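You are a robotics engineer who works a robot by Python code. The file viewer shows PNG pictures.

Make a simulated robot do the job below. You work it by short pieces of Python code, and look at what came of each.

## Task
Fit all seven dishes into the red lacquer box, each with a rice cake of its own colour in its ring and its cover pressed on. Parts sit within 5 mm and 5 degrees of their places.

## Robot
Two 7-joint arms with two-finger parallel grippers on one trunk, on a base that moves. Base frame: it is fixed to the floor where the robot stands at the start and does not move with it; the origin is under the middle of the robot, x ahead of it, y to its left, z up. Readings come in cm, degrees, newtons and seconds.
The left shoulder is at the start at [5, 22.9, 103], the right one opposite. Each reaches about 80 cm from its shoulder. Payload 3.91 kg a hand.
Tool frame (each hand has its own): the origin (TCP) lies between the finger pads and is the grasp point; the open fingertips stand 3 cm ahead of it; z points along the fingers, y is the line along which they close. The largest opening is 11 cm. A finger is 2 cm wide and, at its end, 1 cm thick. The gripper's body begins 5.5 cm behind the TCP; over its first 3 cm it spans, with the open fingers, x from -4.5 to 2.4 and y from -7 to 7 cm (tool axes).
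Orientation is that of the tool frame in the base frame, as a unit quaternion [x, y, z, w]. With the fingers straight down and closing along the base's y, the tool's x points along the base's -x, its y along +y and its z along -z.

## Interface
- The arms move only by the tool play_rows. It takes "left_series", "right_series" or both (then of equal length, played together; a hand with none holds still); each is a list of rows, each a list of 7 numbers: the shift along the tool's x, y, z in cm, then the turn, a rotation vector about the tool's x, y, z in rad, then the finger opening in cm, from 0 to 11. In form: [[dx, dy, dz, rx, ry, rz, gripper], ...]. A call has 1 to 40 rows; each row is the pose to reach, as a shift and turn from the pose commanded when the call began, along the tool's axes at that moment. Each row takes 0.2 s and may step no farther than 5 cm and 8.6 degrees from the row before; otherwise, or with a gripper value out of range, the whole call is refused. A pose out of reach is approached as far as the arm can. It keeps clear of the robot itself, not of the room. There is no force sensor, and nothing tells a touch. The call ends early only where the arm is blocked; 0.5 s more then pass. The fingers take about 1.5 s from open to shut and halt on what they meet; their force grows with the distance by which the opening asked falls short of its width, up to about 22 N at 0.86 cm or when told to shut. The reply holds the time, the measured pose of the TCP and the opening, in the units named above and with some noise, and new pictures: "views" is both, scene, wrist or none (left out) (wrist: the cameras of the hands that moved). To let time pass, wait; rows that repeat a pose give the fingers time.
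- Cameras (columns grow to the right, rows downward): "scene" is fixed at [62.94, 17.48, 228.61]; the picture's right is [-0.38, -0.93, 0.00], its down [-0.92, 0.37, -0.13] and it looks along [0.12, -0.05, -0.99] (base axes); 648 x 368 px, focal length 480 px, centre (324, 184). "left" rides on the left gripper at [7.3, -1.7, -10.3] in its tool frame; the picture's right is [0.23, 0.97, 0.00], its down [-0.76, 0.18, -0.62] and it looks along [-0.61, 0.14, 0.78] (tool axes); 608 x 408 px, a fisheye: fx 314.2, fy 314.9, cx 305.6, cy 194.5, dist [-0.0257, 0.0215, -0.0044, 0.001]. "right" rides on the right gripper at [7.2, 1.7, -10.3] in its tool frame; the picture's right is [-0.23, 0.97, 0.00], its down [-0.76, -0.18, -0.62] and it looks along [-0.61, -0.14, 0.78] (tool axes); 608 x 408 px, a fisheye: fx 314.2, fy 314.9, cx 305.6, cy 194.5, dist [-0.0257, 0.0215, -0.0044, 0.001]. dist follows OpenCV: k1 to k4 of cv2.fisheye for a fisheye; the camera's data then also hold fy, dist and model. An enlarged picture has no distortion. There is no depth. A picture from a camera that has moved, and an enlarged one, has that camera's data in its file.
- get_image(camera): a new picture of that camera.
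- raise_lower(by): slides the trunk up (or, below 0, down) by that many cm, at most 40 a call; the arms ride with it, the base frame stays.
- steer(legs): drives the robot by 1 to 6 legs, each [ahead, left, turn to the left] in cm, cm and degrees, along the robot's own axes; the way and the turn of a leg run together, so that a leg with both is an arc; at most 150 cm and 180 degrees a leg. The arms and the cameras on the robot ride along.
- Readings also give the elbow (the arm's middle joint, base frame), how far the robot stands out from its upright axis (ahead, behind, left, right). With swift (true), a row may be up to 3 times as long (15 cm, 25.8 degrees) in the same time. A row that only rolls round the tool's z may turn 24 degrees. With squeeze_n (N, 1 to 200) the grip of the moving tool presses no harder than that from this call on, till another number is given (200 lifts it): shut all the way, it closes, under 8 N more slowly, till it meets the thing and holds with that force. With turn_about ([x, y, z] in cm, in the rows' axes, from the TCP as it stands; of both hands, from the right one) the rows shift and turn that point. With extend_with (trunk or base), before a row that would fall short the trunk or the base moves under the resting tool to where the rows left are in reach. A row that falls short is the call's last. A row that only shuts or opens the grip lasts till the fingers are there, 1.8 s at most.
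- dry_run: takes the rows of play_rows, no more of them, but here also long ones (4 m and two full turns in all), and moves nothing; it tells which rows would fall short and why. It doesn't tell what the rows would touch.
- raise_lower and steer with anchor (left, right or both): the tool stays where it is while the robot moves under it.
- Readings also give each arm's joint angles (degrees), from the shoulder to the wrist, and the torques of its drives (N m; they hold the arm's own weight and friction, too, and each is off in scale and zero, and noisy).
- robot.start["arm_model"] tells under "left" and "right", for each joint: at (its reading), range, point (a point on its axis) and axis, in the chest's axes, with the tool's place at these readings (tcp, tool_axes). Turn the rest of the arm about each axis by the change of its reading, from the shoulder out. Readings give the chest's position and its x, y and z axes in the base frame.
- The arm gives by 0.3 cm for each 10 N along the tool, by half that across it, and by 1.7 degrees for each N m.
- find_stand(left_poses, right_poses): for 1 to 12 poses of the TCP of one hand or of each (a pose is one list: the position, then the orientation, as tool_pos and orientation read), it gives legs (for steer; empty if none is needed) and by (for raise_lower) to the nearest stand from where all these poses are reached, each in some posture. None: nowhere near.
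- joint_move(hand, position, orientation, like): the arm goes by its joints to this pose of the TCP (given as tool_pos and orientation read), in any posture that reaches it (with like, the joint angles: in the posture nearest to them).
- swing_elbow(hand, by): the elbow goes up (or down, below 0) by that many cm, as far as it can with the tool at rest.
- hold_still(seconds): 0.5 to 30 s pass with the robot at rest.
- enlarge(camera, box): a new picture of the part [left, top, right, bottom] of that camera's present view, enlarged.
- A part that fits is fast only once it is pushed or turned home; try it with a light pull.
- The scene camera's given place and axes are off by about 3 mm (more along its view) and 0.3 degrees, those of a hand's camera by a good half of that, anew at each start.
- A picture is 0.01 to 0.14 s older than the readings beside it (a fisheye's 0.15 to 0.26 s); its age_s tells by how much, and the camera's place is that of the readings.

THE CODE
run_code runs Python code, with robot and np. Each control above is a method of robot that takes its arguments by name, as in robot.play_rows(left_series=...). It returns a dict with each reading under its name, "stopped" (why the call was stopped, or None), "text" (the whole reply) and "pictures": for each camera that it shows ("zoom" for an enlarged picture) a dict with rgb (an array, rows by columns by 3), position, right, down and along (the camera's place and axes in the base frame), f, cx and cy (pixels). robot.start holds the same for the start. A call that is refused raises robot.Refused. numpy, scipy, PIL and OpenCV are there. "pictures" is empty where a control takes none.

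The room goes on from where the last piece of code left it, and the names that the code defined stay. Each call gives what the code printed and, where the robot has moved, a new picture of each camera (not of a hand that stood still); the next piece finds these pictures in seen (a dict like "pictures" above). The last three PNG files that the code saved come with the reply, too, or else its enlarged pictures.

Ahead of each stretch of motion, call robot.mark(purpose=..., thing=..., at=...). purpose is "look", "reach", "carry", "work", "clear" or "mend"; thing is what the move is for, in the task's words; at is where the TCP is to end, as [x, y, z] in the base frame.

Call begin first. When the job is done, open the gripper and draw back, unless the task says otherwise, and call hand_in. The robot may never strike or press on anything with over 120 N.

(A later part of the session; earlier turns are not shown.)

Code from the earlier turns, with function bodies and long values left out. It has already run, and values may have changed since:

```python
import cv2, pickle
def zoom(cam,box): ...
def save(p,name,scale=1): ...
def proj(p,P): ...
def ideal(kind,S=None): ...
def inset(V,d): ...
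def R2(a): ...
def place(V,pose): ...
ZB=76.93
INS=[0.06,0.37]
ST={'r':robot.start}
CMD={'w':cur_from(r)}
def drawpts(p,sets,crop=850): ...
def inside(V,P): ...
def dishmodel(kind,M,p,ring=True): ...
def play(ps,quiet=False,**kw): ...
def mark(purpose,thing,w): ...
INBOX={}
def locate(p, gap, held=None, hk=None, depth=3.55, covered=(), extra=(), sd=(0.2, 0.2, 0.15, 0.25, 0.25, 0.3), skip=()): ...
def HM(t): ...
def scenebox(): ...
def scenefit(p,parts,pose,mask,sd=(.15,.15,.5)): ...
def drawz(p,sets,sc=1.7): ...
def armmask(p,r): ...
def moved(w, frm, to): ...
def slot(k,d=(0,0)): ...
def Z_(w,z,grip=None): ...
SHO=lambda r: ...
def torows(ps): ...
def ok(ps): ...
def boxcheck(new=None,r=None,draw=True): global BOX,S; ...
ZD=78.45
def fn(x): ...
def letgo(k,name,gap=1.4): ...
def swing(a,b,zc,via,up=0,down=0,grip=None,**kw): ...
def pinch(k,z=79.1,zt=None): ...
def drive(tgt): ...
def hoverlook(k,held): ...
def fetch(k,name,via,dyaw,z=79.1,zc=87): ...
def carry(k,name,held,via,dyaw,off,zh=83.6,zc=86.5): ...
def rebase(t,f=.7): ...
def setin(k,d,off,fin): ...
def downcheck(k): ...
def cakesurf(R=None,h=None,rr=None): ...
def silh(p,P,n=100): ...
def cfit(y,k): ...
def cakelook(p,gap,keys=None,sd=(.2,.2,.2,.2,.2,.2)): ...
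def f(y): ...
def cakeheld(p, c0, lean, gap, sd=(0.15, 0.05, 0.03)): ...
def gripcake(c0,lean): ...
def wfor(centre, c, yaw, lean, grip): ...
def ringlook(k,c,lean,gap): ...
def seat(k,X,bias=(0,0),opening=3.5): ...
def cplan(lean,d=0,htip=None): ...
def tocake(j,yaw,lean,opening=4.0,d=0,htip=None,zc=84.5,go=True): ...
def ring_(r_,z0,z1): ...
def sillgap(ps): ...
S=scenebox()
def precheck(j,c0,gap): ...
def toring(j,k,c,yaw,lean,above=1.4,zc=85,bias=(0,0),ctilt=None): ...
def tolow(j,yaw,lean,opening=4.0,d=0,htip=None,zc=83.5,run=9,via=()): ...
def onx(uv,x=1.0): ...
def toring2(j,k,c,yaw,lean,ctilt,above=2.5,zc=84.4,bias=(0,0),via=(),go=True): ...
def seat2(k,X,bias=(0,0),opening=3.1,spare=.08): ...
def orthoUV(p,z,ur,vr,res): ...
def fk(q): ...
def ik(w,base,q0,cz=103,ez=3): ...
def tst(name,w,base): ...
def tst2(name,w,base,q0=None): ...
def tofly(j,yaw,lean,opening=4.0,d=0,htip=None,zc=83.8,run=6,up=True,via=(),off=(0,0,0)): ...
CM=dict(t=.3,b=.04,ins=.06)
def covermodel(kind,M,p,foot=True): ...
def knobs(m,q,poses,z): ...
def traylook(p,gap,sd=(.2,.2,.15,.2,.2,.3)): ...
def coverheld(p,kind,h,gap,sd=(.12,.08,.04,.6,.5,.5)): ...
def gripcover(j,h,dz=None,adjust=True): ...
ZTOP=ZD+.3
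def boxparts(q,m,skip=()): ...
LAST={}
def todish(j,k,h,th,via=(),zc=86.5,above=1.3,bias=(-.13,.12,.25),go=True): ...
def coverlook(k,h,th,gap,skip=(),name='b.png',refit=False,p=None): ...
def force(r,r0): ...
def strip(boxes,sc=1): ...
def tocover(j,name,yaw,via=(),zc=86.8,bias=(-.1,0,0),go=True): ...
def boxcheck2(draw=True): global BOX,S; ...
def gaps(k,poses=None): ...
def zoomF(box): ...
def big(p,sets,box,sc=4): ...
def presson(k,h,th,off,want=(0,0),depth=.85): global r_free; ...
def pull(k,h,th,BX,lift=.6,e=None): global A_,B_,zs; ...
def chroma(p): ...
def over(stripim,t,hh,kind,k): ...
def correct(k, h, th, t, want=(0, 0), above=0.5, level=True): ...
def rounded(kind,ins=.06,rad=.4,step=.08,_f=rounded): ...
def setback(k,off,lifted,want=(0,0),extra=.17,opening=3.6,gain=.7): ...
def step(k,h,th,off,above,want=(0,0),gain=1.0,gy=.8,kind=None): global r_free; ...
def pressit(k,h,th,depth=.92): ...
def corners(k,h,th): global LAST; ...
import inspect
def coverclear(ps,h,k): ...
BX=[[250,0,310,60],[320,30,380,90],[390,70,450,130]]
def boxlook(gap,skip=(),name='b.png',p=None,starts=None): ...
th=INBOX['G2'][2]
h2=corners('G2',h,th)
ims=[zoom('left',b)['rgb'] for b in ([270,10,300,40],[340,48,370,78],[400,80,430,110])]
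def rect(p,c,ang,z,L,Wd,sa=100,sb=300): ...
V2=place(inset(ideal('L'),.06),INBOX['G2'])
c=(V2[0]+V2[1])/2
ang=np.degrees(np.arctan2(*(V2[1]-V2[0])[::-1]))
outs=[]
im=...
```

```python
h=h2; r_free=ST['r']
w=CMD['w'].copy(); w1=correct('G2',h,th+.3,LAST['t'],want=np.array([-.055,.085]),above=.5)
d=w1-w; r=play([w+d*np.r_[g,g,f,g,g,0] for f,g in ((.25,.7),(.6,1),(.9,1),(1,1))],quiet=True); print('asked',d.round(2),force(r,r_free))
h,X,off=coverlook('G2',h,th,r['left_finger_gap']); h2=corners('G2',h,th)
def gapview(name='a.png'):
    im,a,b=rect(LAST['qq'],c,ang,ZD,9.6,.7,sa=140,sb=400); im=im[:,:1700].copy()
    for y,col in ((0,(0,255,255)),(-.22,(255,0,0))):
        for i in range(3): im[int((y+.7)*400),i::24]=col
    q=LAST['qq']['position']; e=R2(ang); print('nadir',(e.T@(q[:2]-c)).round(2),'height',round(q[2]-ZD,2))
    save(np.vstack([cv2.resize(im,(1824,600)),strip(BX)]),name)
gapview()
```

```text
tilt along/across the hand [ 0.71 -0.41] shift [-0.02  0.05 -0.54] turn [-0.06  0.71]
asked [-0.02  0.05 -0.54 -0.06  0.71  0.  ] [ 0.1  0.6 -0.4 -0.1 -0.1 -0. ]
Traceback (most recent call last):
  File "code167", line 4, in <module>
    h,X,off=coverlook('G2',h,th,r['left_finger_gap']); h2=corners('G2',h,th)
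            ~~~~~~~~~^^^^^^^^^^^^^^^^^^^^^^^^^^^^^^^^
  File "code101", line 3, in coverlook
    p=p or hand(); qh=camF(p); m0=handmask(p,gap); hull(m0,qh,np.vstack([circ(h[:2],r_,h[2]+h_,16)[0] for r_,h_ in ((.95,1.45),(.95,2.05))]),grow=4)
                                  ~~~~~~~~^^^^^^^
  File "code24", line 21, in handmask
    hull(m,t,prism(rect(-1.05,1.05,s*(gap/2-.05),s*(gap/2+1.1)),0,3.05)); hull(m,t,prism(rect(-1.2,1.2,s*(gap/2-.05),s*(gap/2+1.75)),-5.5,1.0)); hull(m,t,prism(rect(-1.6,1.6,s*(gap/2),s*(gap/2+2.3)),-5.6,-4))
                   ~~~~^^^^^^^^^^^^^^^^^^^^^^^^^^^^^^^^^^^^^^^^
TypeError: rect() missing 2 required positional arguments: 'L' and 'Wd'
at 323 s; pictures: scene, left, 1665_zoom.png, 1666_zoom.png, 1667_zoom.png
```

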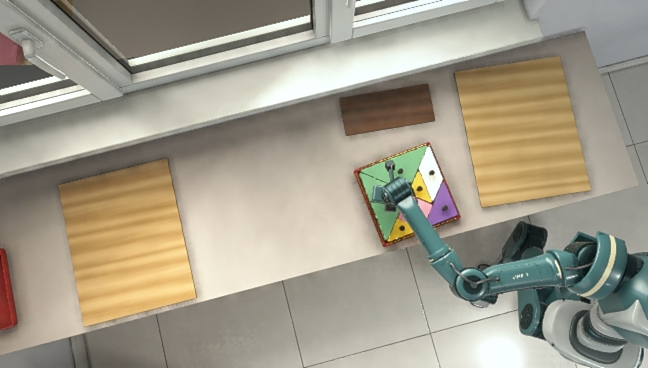

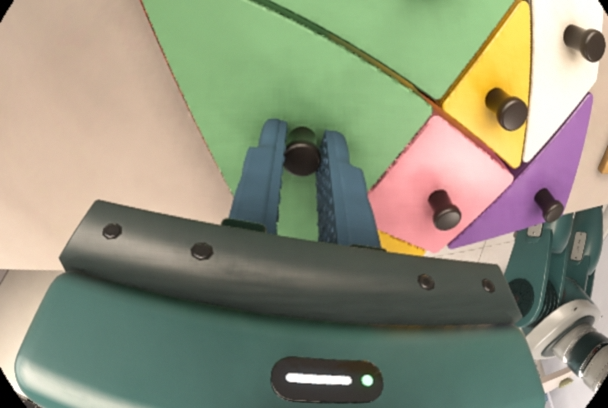

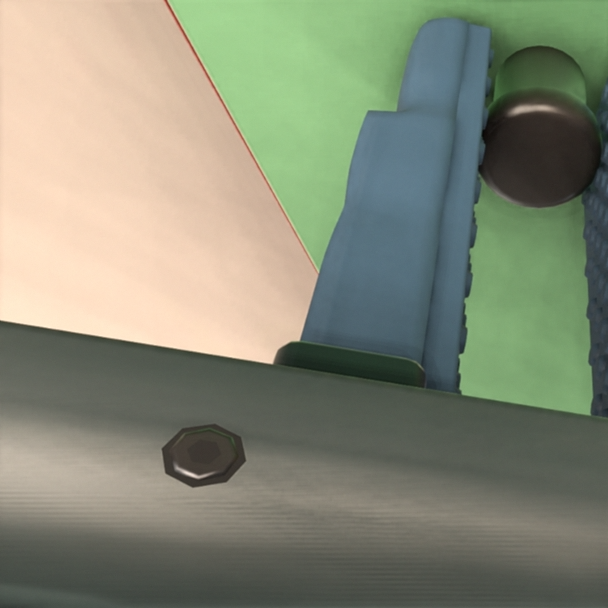

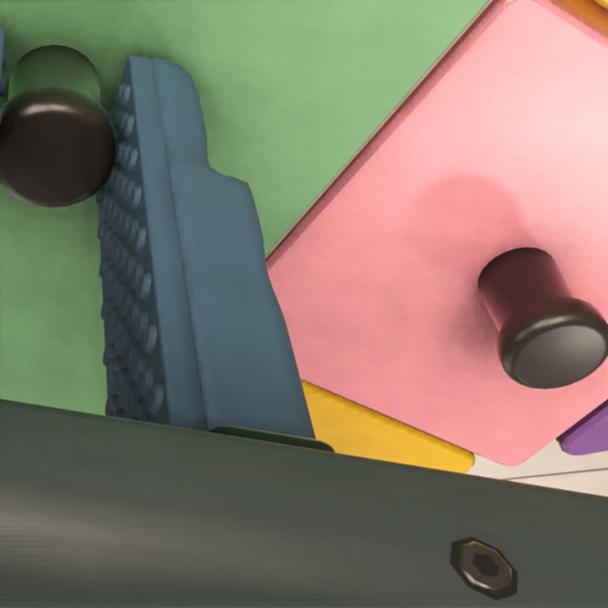

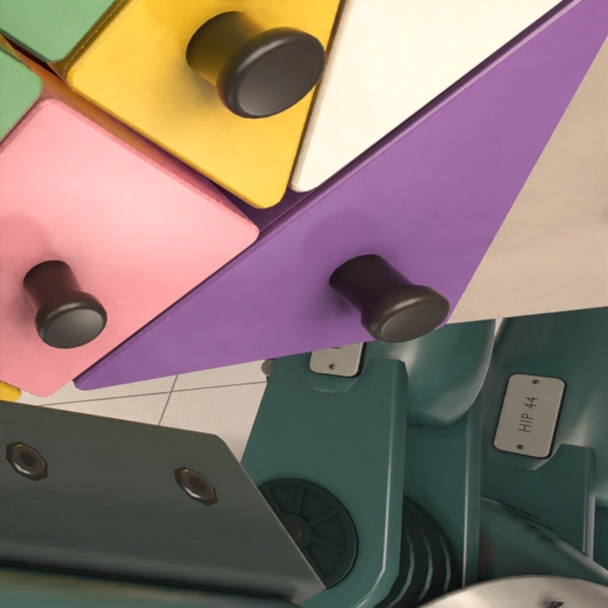

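```python
straight=rect
def rect(x0,x1,y0,y1): return np.array([[x0,y0],[x1,y0],[x1,y1],[x0,y1]],float)
GC=c.copy(); GA=ang
h,X,off=coverlook('G2',h,th,r['left_finger_gap']); h2=corners('G2',h,th)
def gapview(name='a.png'):
    im,a,b=straight(LAST['qq'],GC,GA,ZD,9.6,.75,sa=150,sb=400); im=im[:600,:1824].copy()
    for y,col in ((0,(0,255,255)),(-.22,(255,0,0))):
        for i in range(3): im[int((y+.75)*400),i::24]=col
    q=LAST['qq']['position']; e=R2(GA); print('nadir',(e.T@(q[:2]-GC)).round(2),'height',round(q[2]-ZD,2))
    save(np.vstack([im,strip(BX)]),name)
gapview()
```

```text
slip in the hand [-0.03  0.    0.05  0.08  0.13 -0.12] 5.81
tool [ 69.901  -6.069  82.818 150.219   0.553  -0.023] 6.18 
cover off its seat: xy [-0.062  0.08 ] z 0.49 yaw 0.35 tilt [-0.5 -0. ]
refit [  0.049   0.013  -3.54  118.867  -0.637   0.436] 5.6 
 corners z [0.57 0.49 0.51] xy off [[-0.01, 0.07], [-0.08, 0.14], [-0.08, 0.0]]
nadir [ 0.16 -1.73] height 14.62
at 323 s; pictures: b.png, a.png
```

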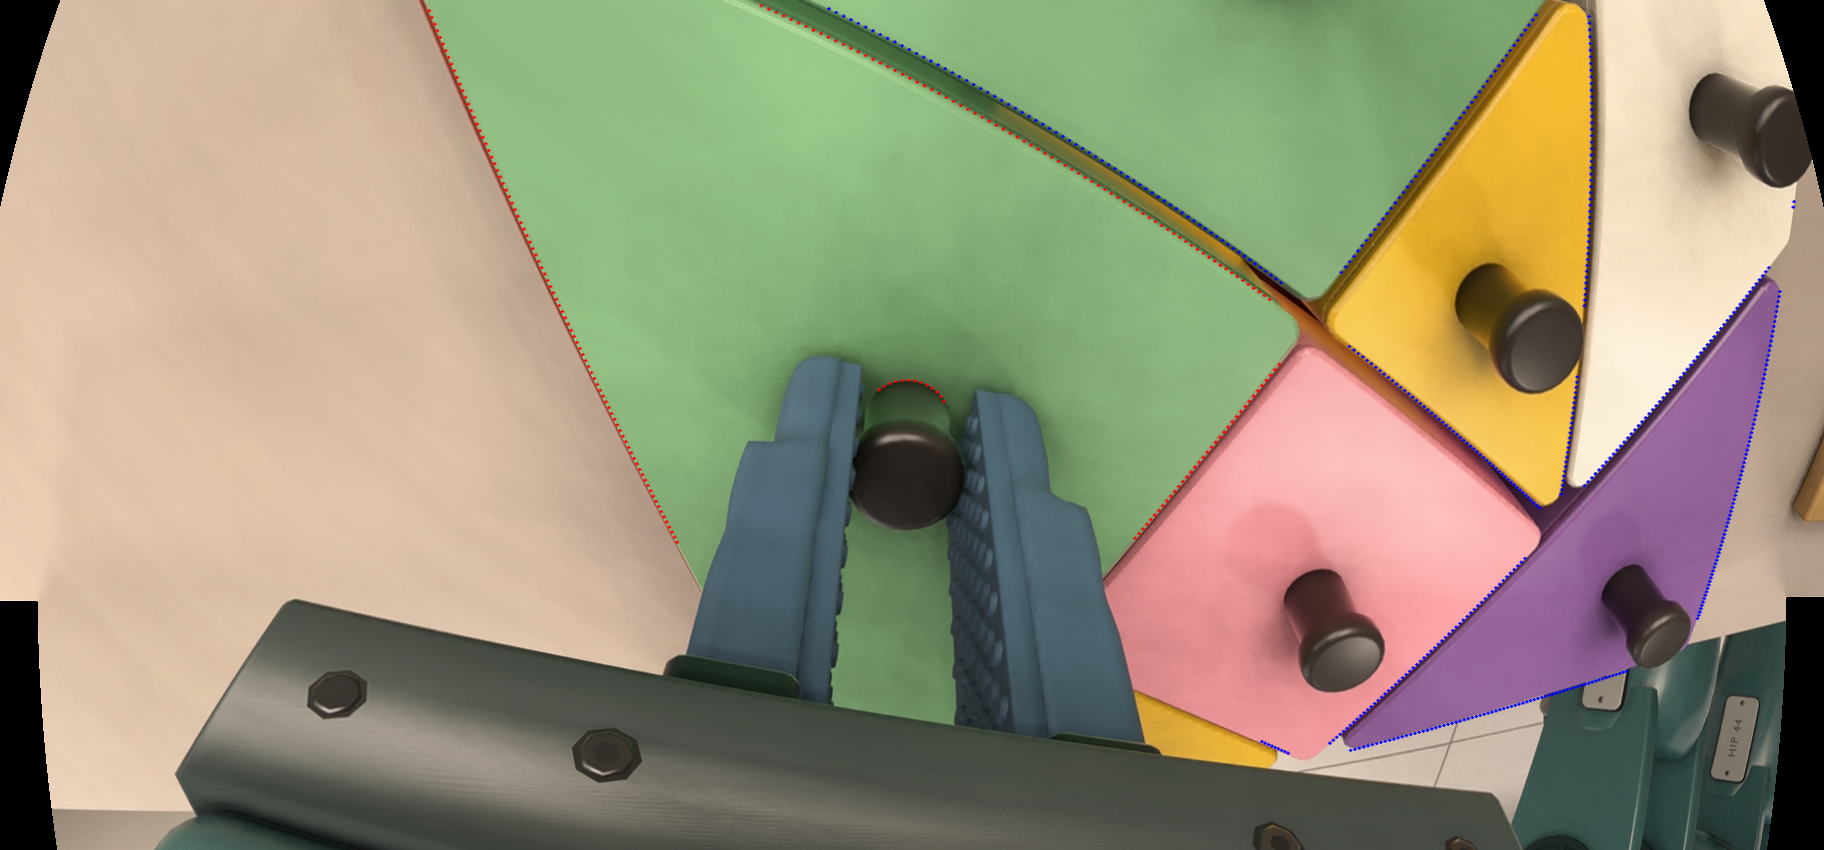

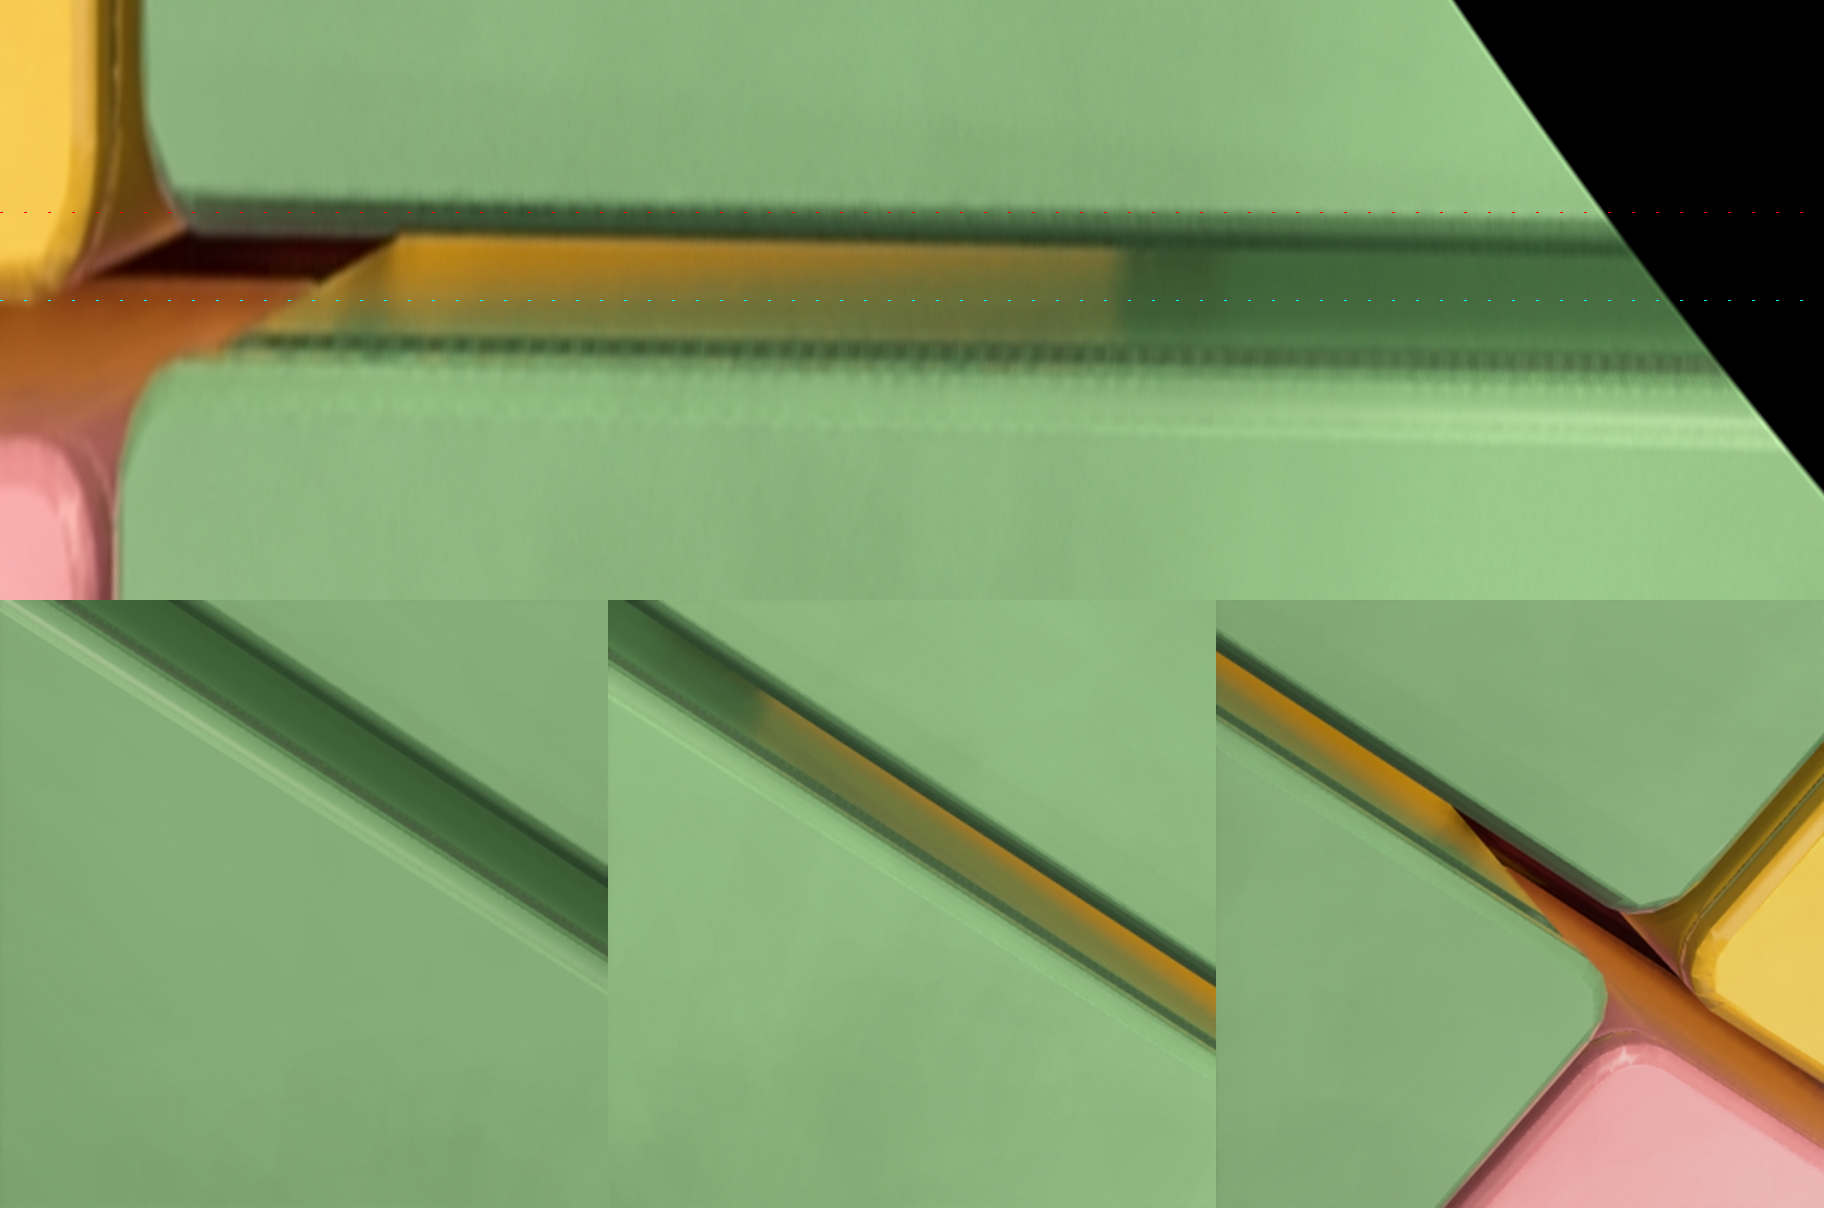

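```python
h,X,off=step('G2',h,th,off,-.08,want=off[:2]+[-.035,0],gain=1.0,gy=0); h2=corners('G2',h,th); gapview()
```

```text
asked [-0.04  0.   -0.57  0.  ] force [-2.7 -0.1 -3.   0.1 -0.   0. ]
slip in the hand [-0.04 -0.    0.07  0.09  0.26  0.  ] 6.96
tool [ 69.935  -6.07   82.433 149.997   0.621  -0.215] 6.14 
cover off its seat: xy [-0.026  0.092] z 0.1 yaw 0.13 tilt [-0.29  0.03]
refit [  0.056   0.013  -3.536 118.906  -0.427   0.497] 6.2 
 corners z [0.14 0.16 0.14] xy off [[-0.0, 0.09], [-0.04, 0.12], [-0.04, 0.05]]
nadir [ 0.12 -1.79] height 14.23
at 324 s; pictures: scene, left, b.png, a.png
```

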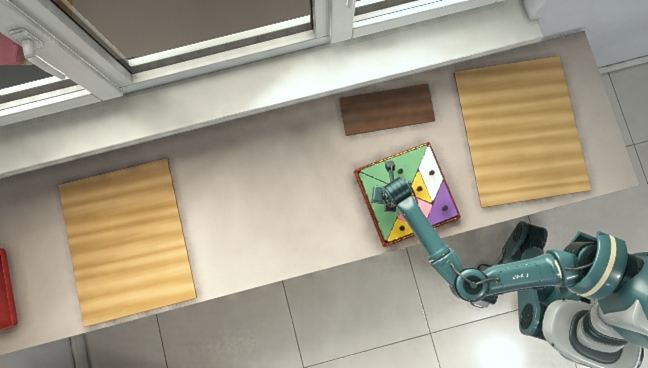

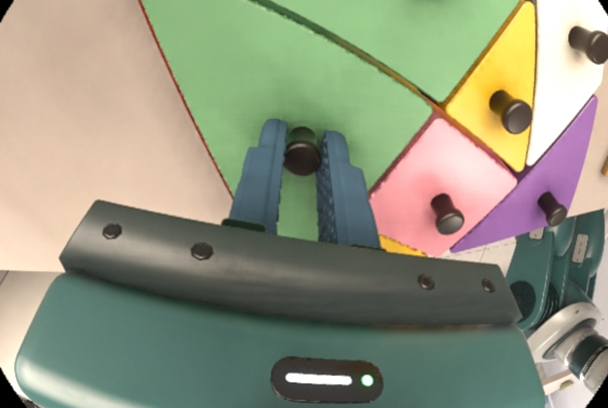

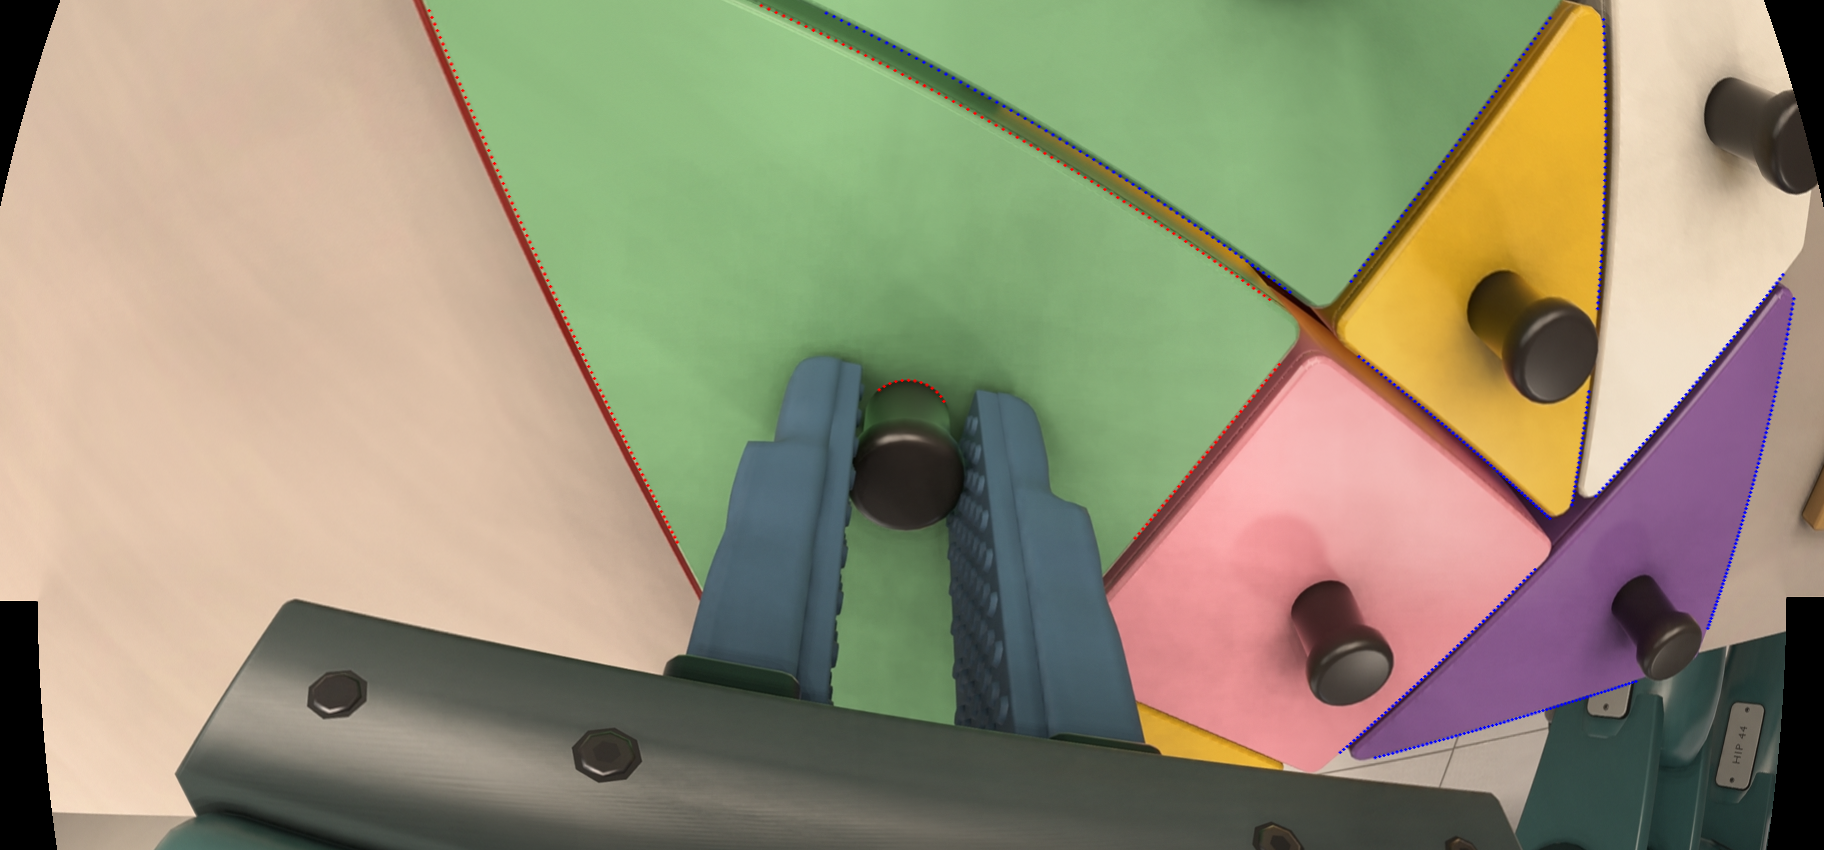

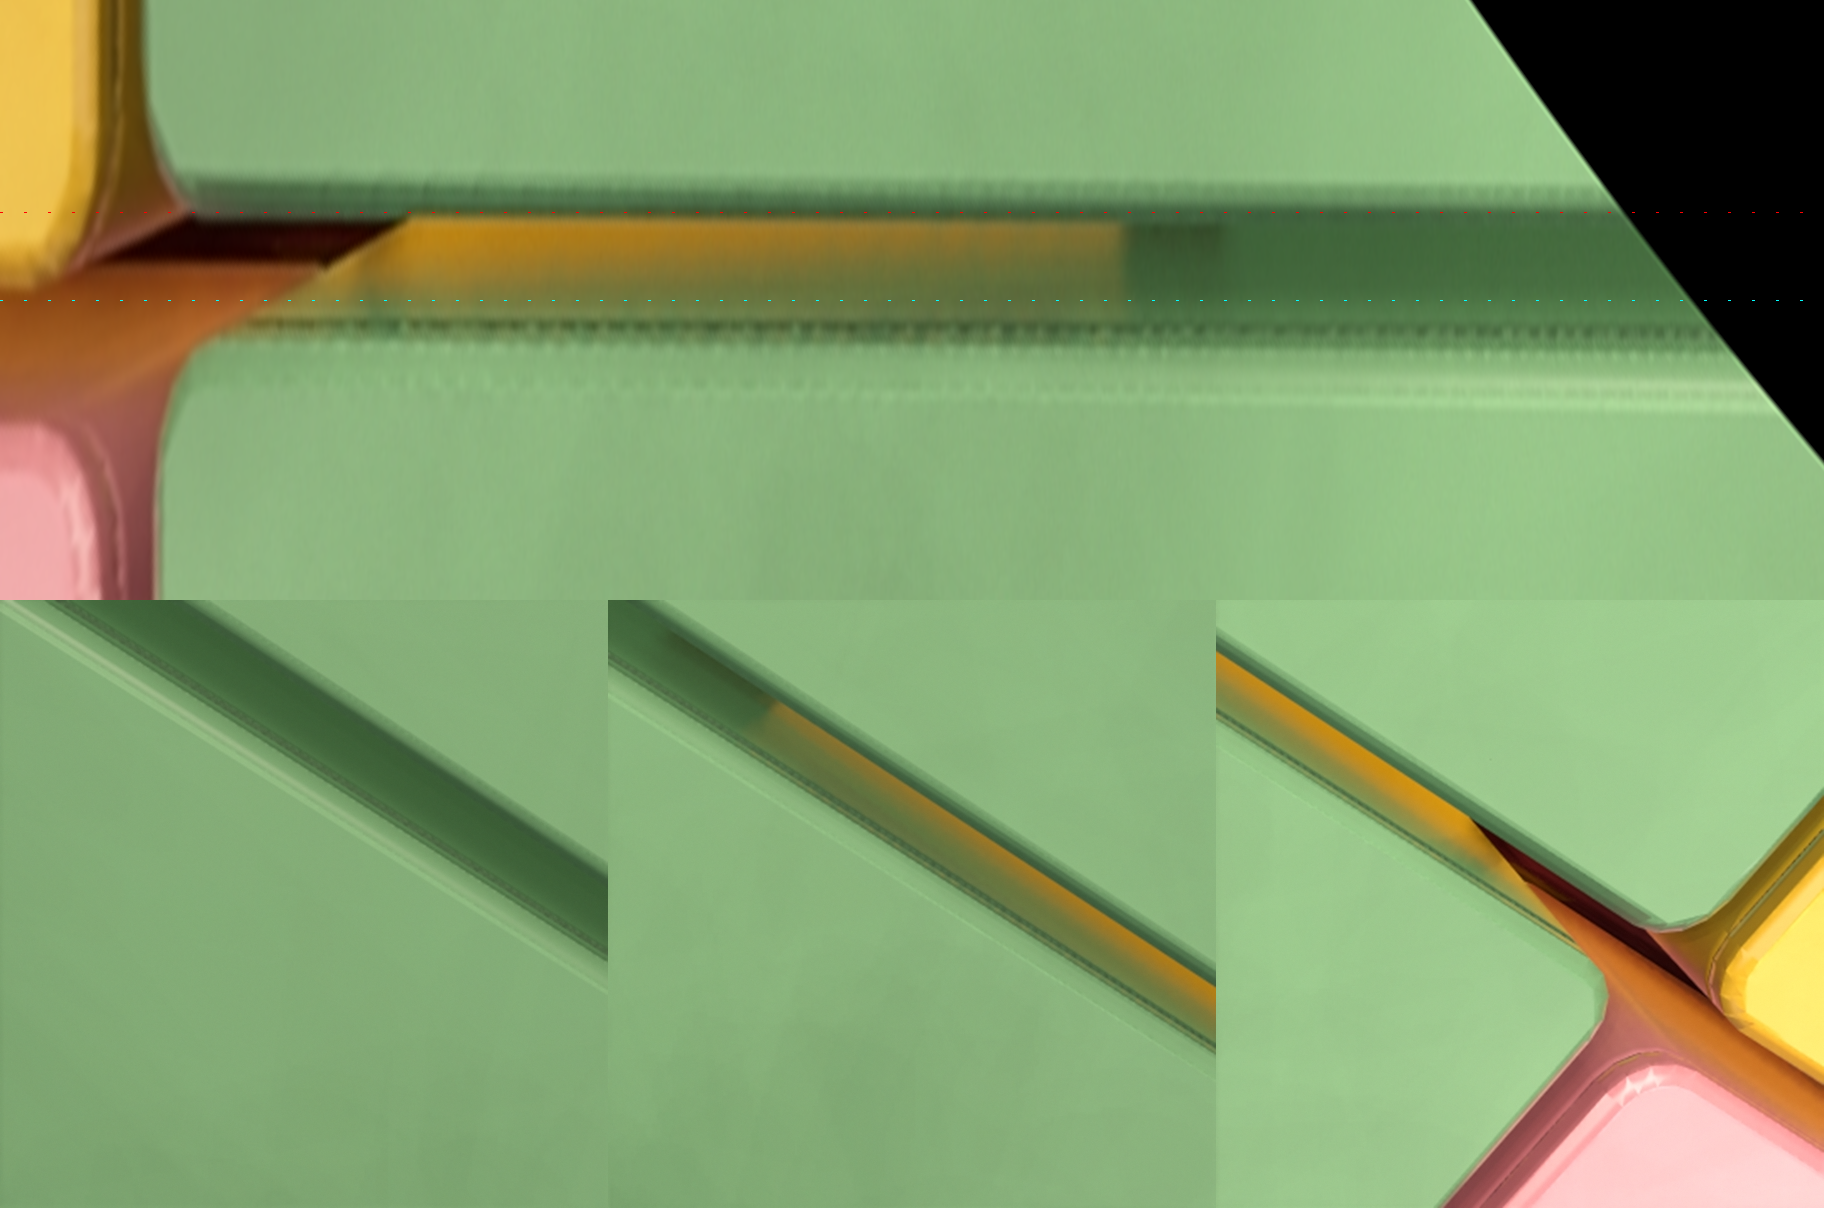

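```python
h,X,off=pressit('G2',h,th,depth=1.1); zp=LAST['t'][2]; h2=corners('G2',h,th); gapview()
```

```text
pressed: force [ -2.8  -3.4 -22.4   0.2   0.1   0. ]
slip in the hand [-0.01 -0.01  0.17  0.19  0.59 -0.21] 6.68
tool [ 69.917  -6.099  82.23  149.984   0.419  -0.398] 5.89 
cover off its seat: xy [-0.027  0.067] z -0.1 yaw 0.11 tilt [-0.23  0.29]
sank by 0.2
refit [  0.066  -0.001  -3.425 118.883  -0.135   0.494] 5.9 
 corners z [0.01 0.15 0.03] xy off [[-0.01, 0.08], [-0.04, 0.1], [-0.04, 0.05]]
nadir [ 0.05 -1.78] height 14.06
at 325 s; pictures: scene, c.png, a.png
```

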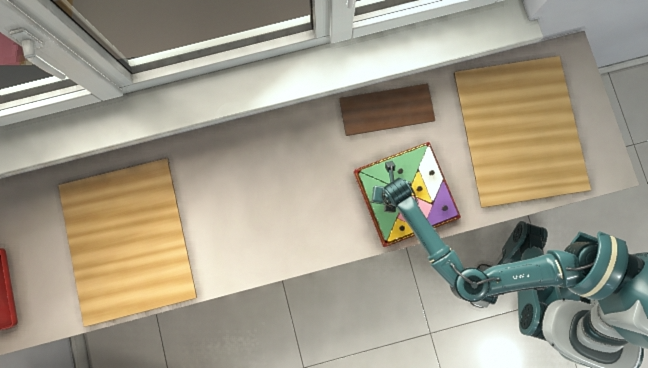

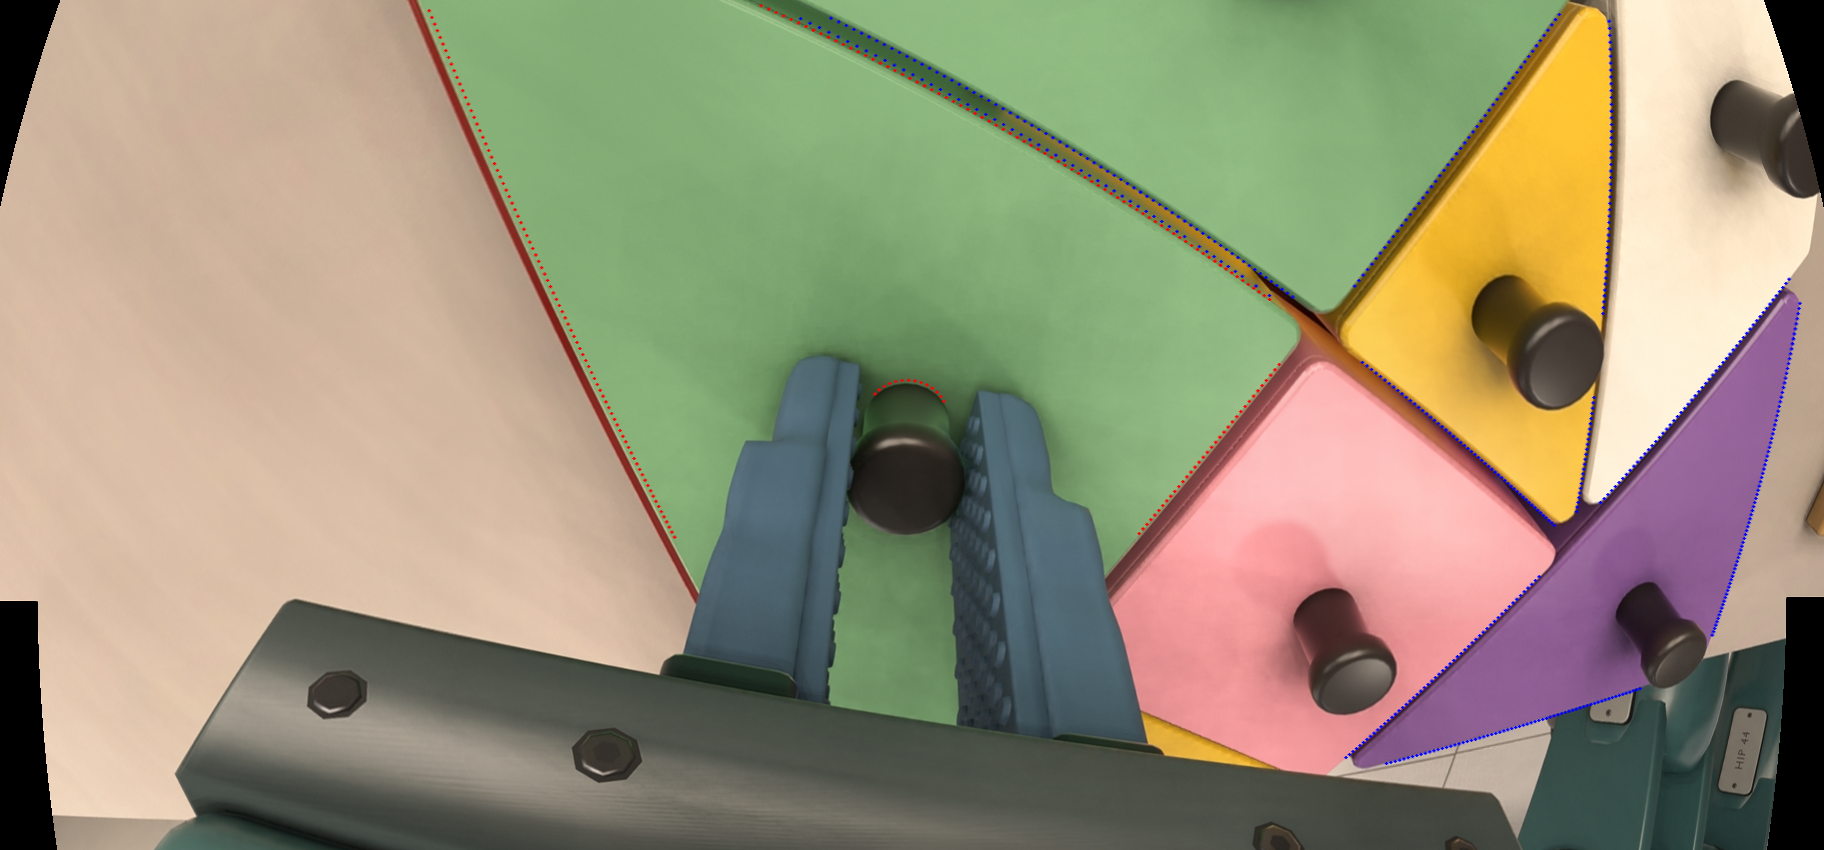

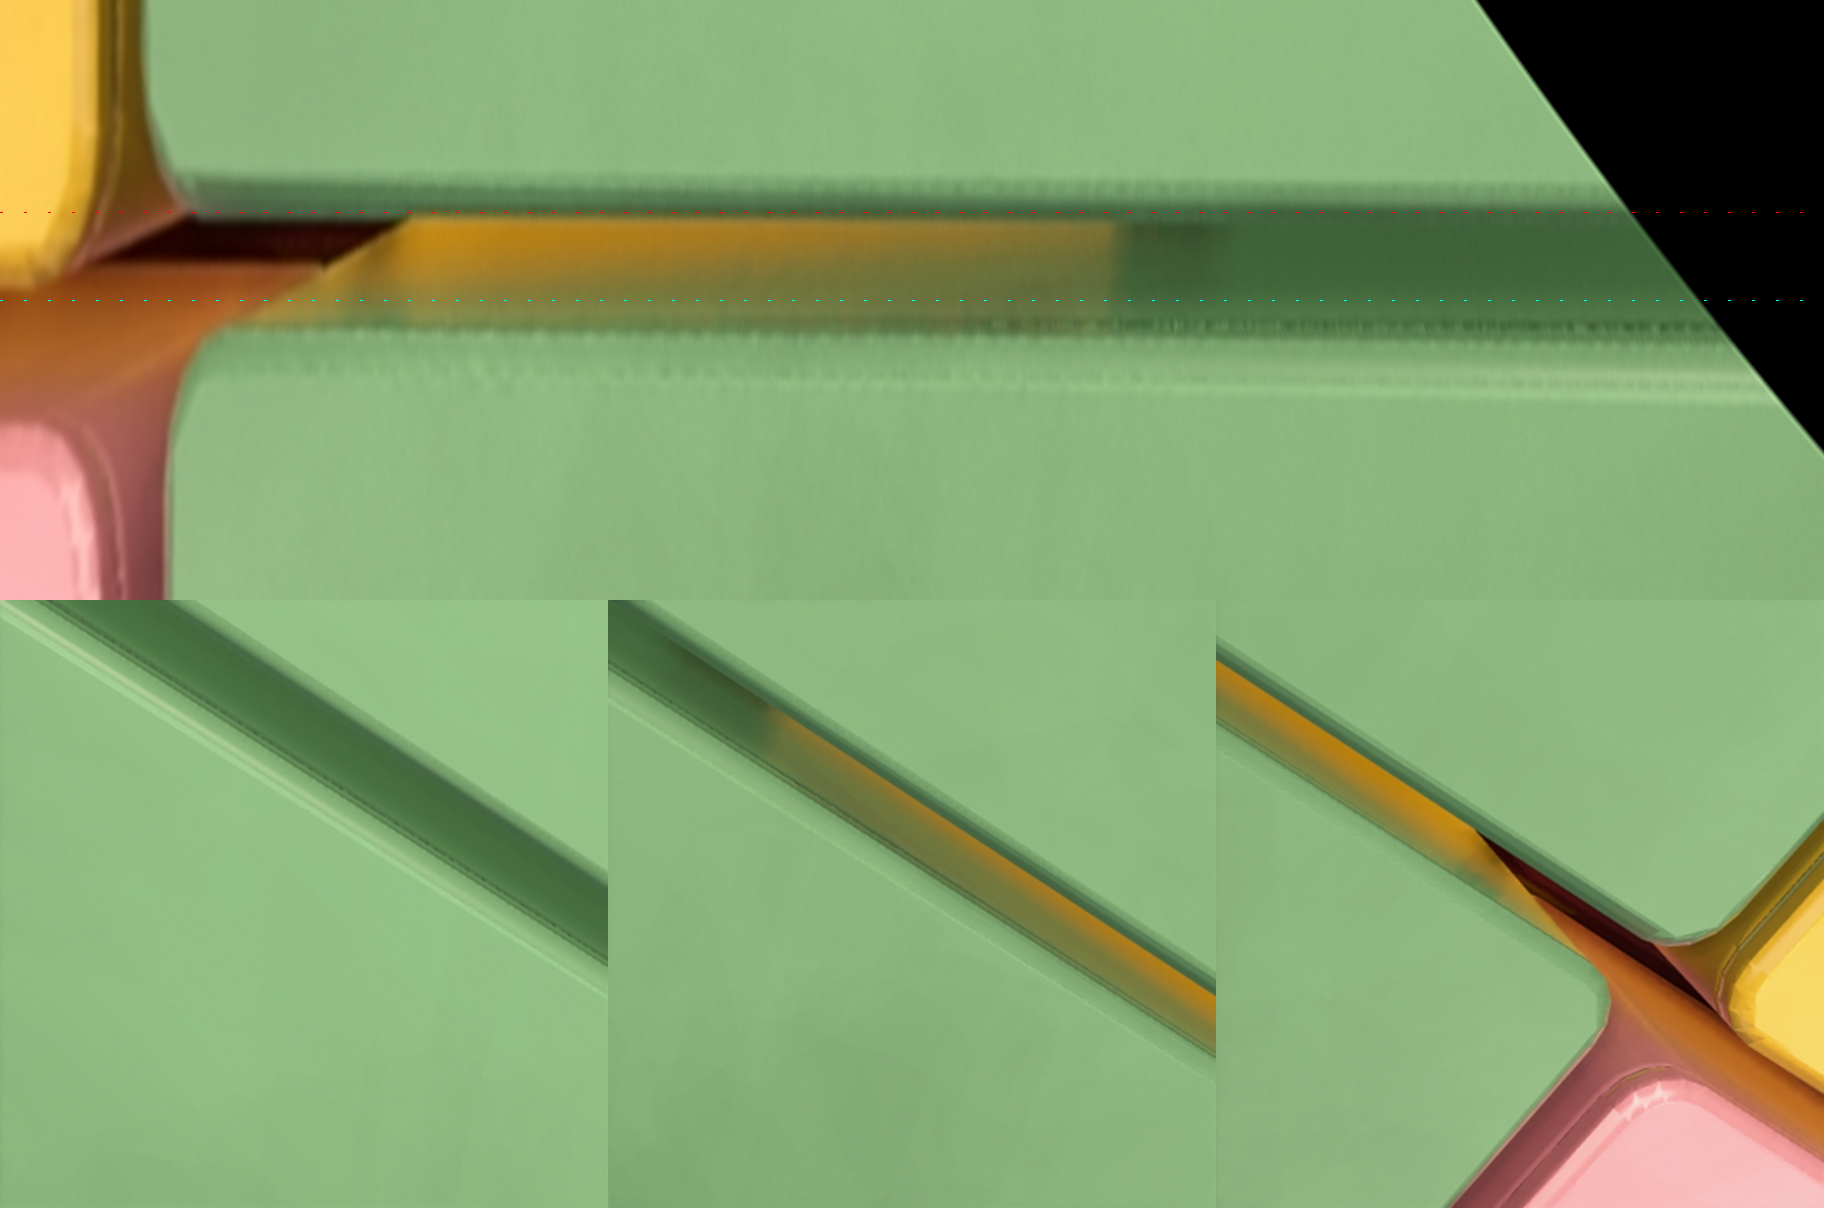

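```python
h=h2.copy(); print(ST['r']['left_finger_gap'])
h,X,off=pull('G2',h,th,BX,lift=.6,e=-.42); lifted=LAST['t'][2]-zp; h2=corners('G2',h,th); gapview('c.png')
```

```text
1.75
force [-1.2 -1.3  4.1  0.3  0.3  0. ]
slip in the hand [-0.02  0.01  0.11  0.26 -0.24  0.19] 3.89
tool [ 69.852  -6.062  82.692 149.964   0.775   0.228] 5.94 
cover off its seat: xy [-0.128  0.092] z 0.52 yaw 0.13 tilt [ 0.04 -0.29]
lifted by 0.46
refit [  0.058  -0.002  -3.324 118.981  -0.671   0.922] 4.0 
 corners z [0.67 0.61 0.55] xy off [[-0.09, 0.09], [-0.14, 0.13], [-0.14, 0.04]]
nadir [ 0.15 -1.74] height 14.46
at 326 s; pictures: scene, left, a.png, b.png, c.png
```

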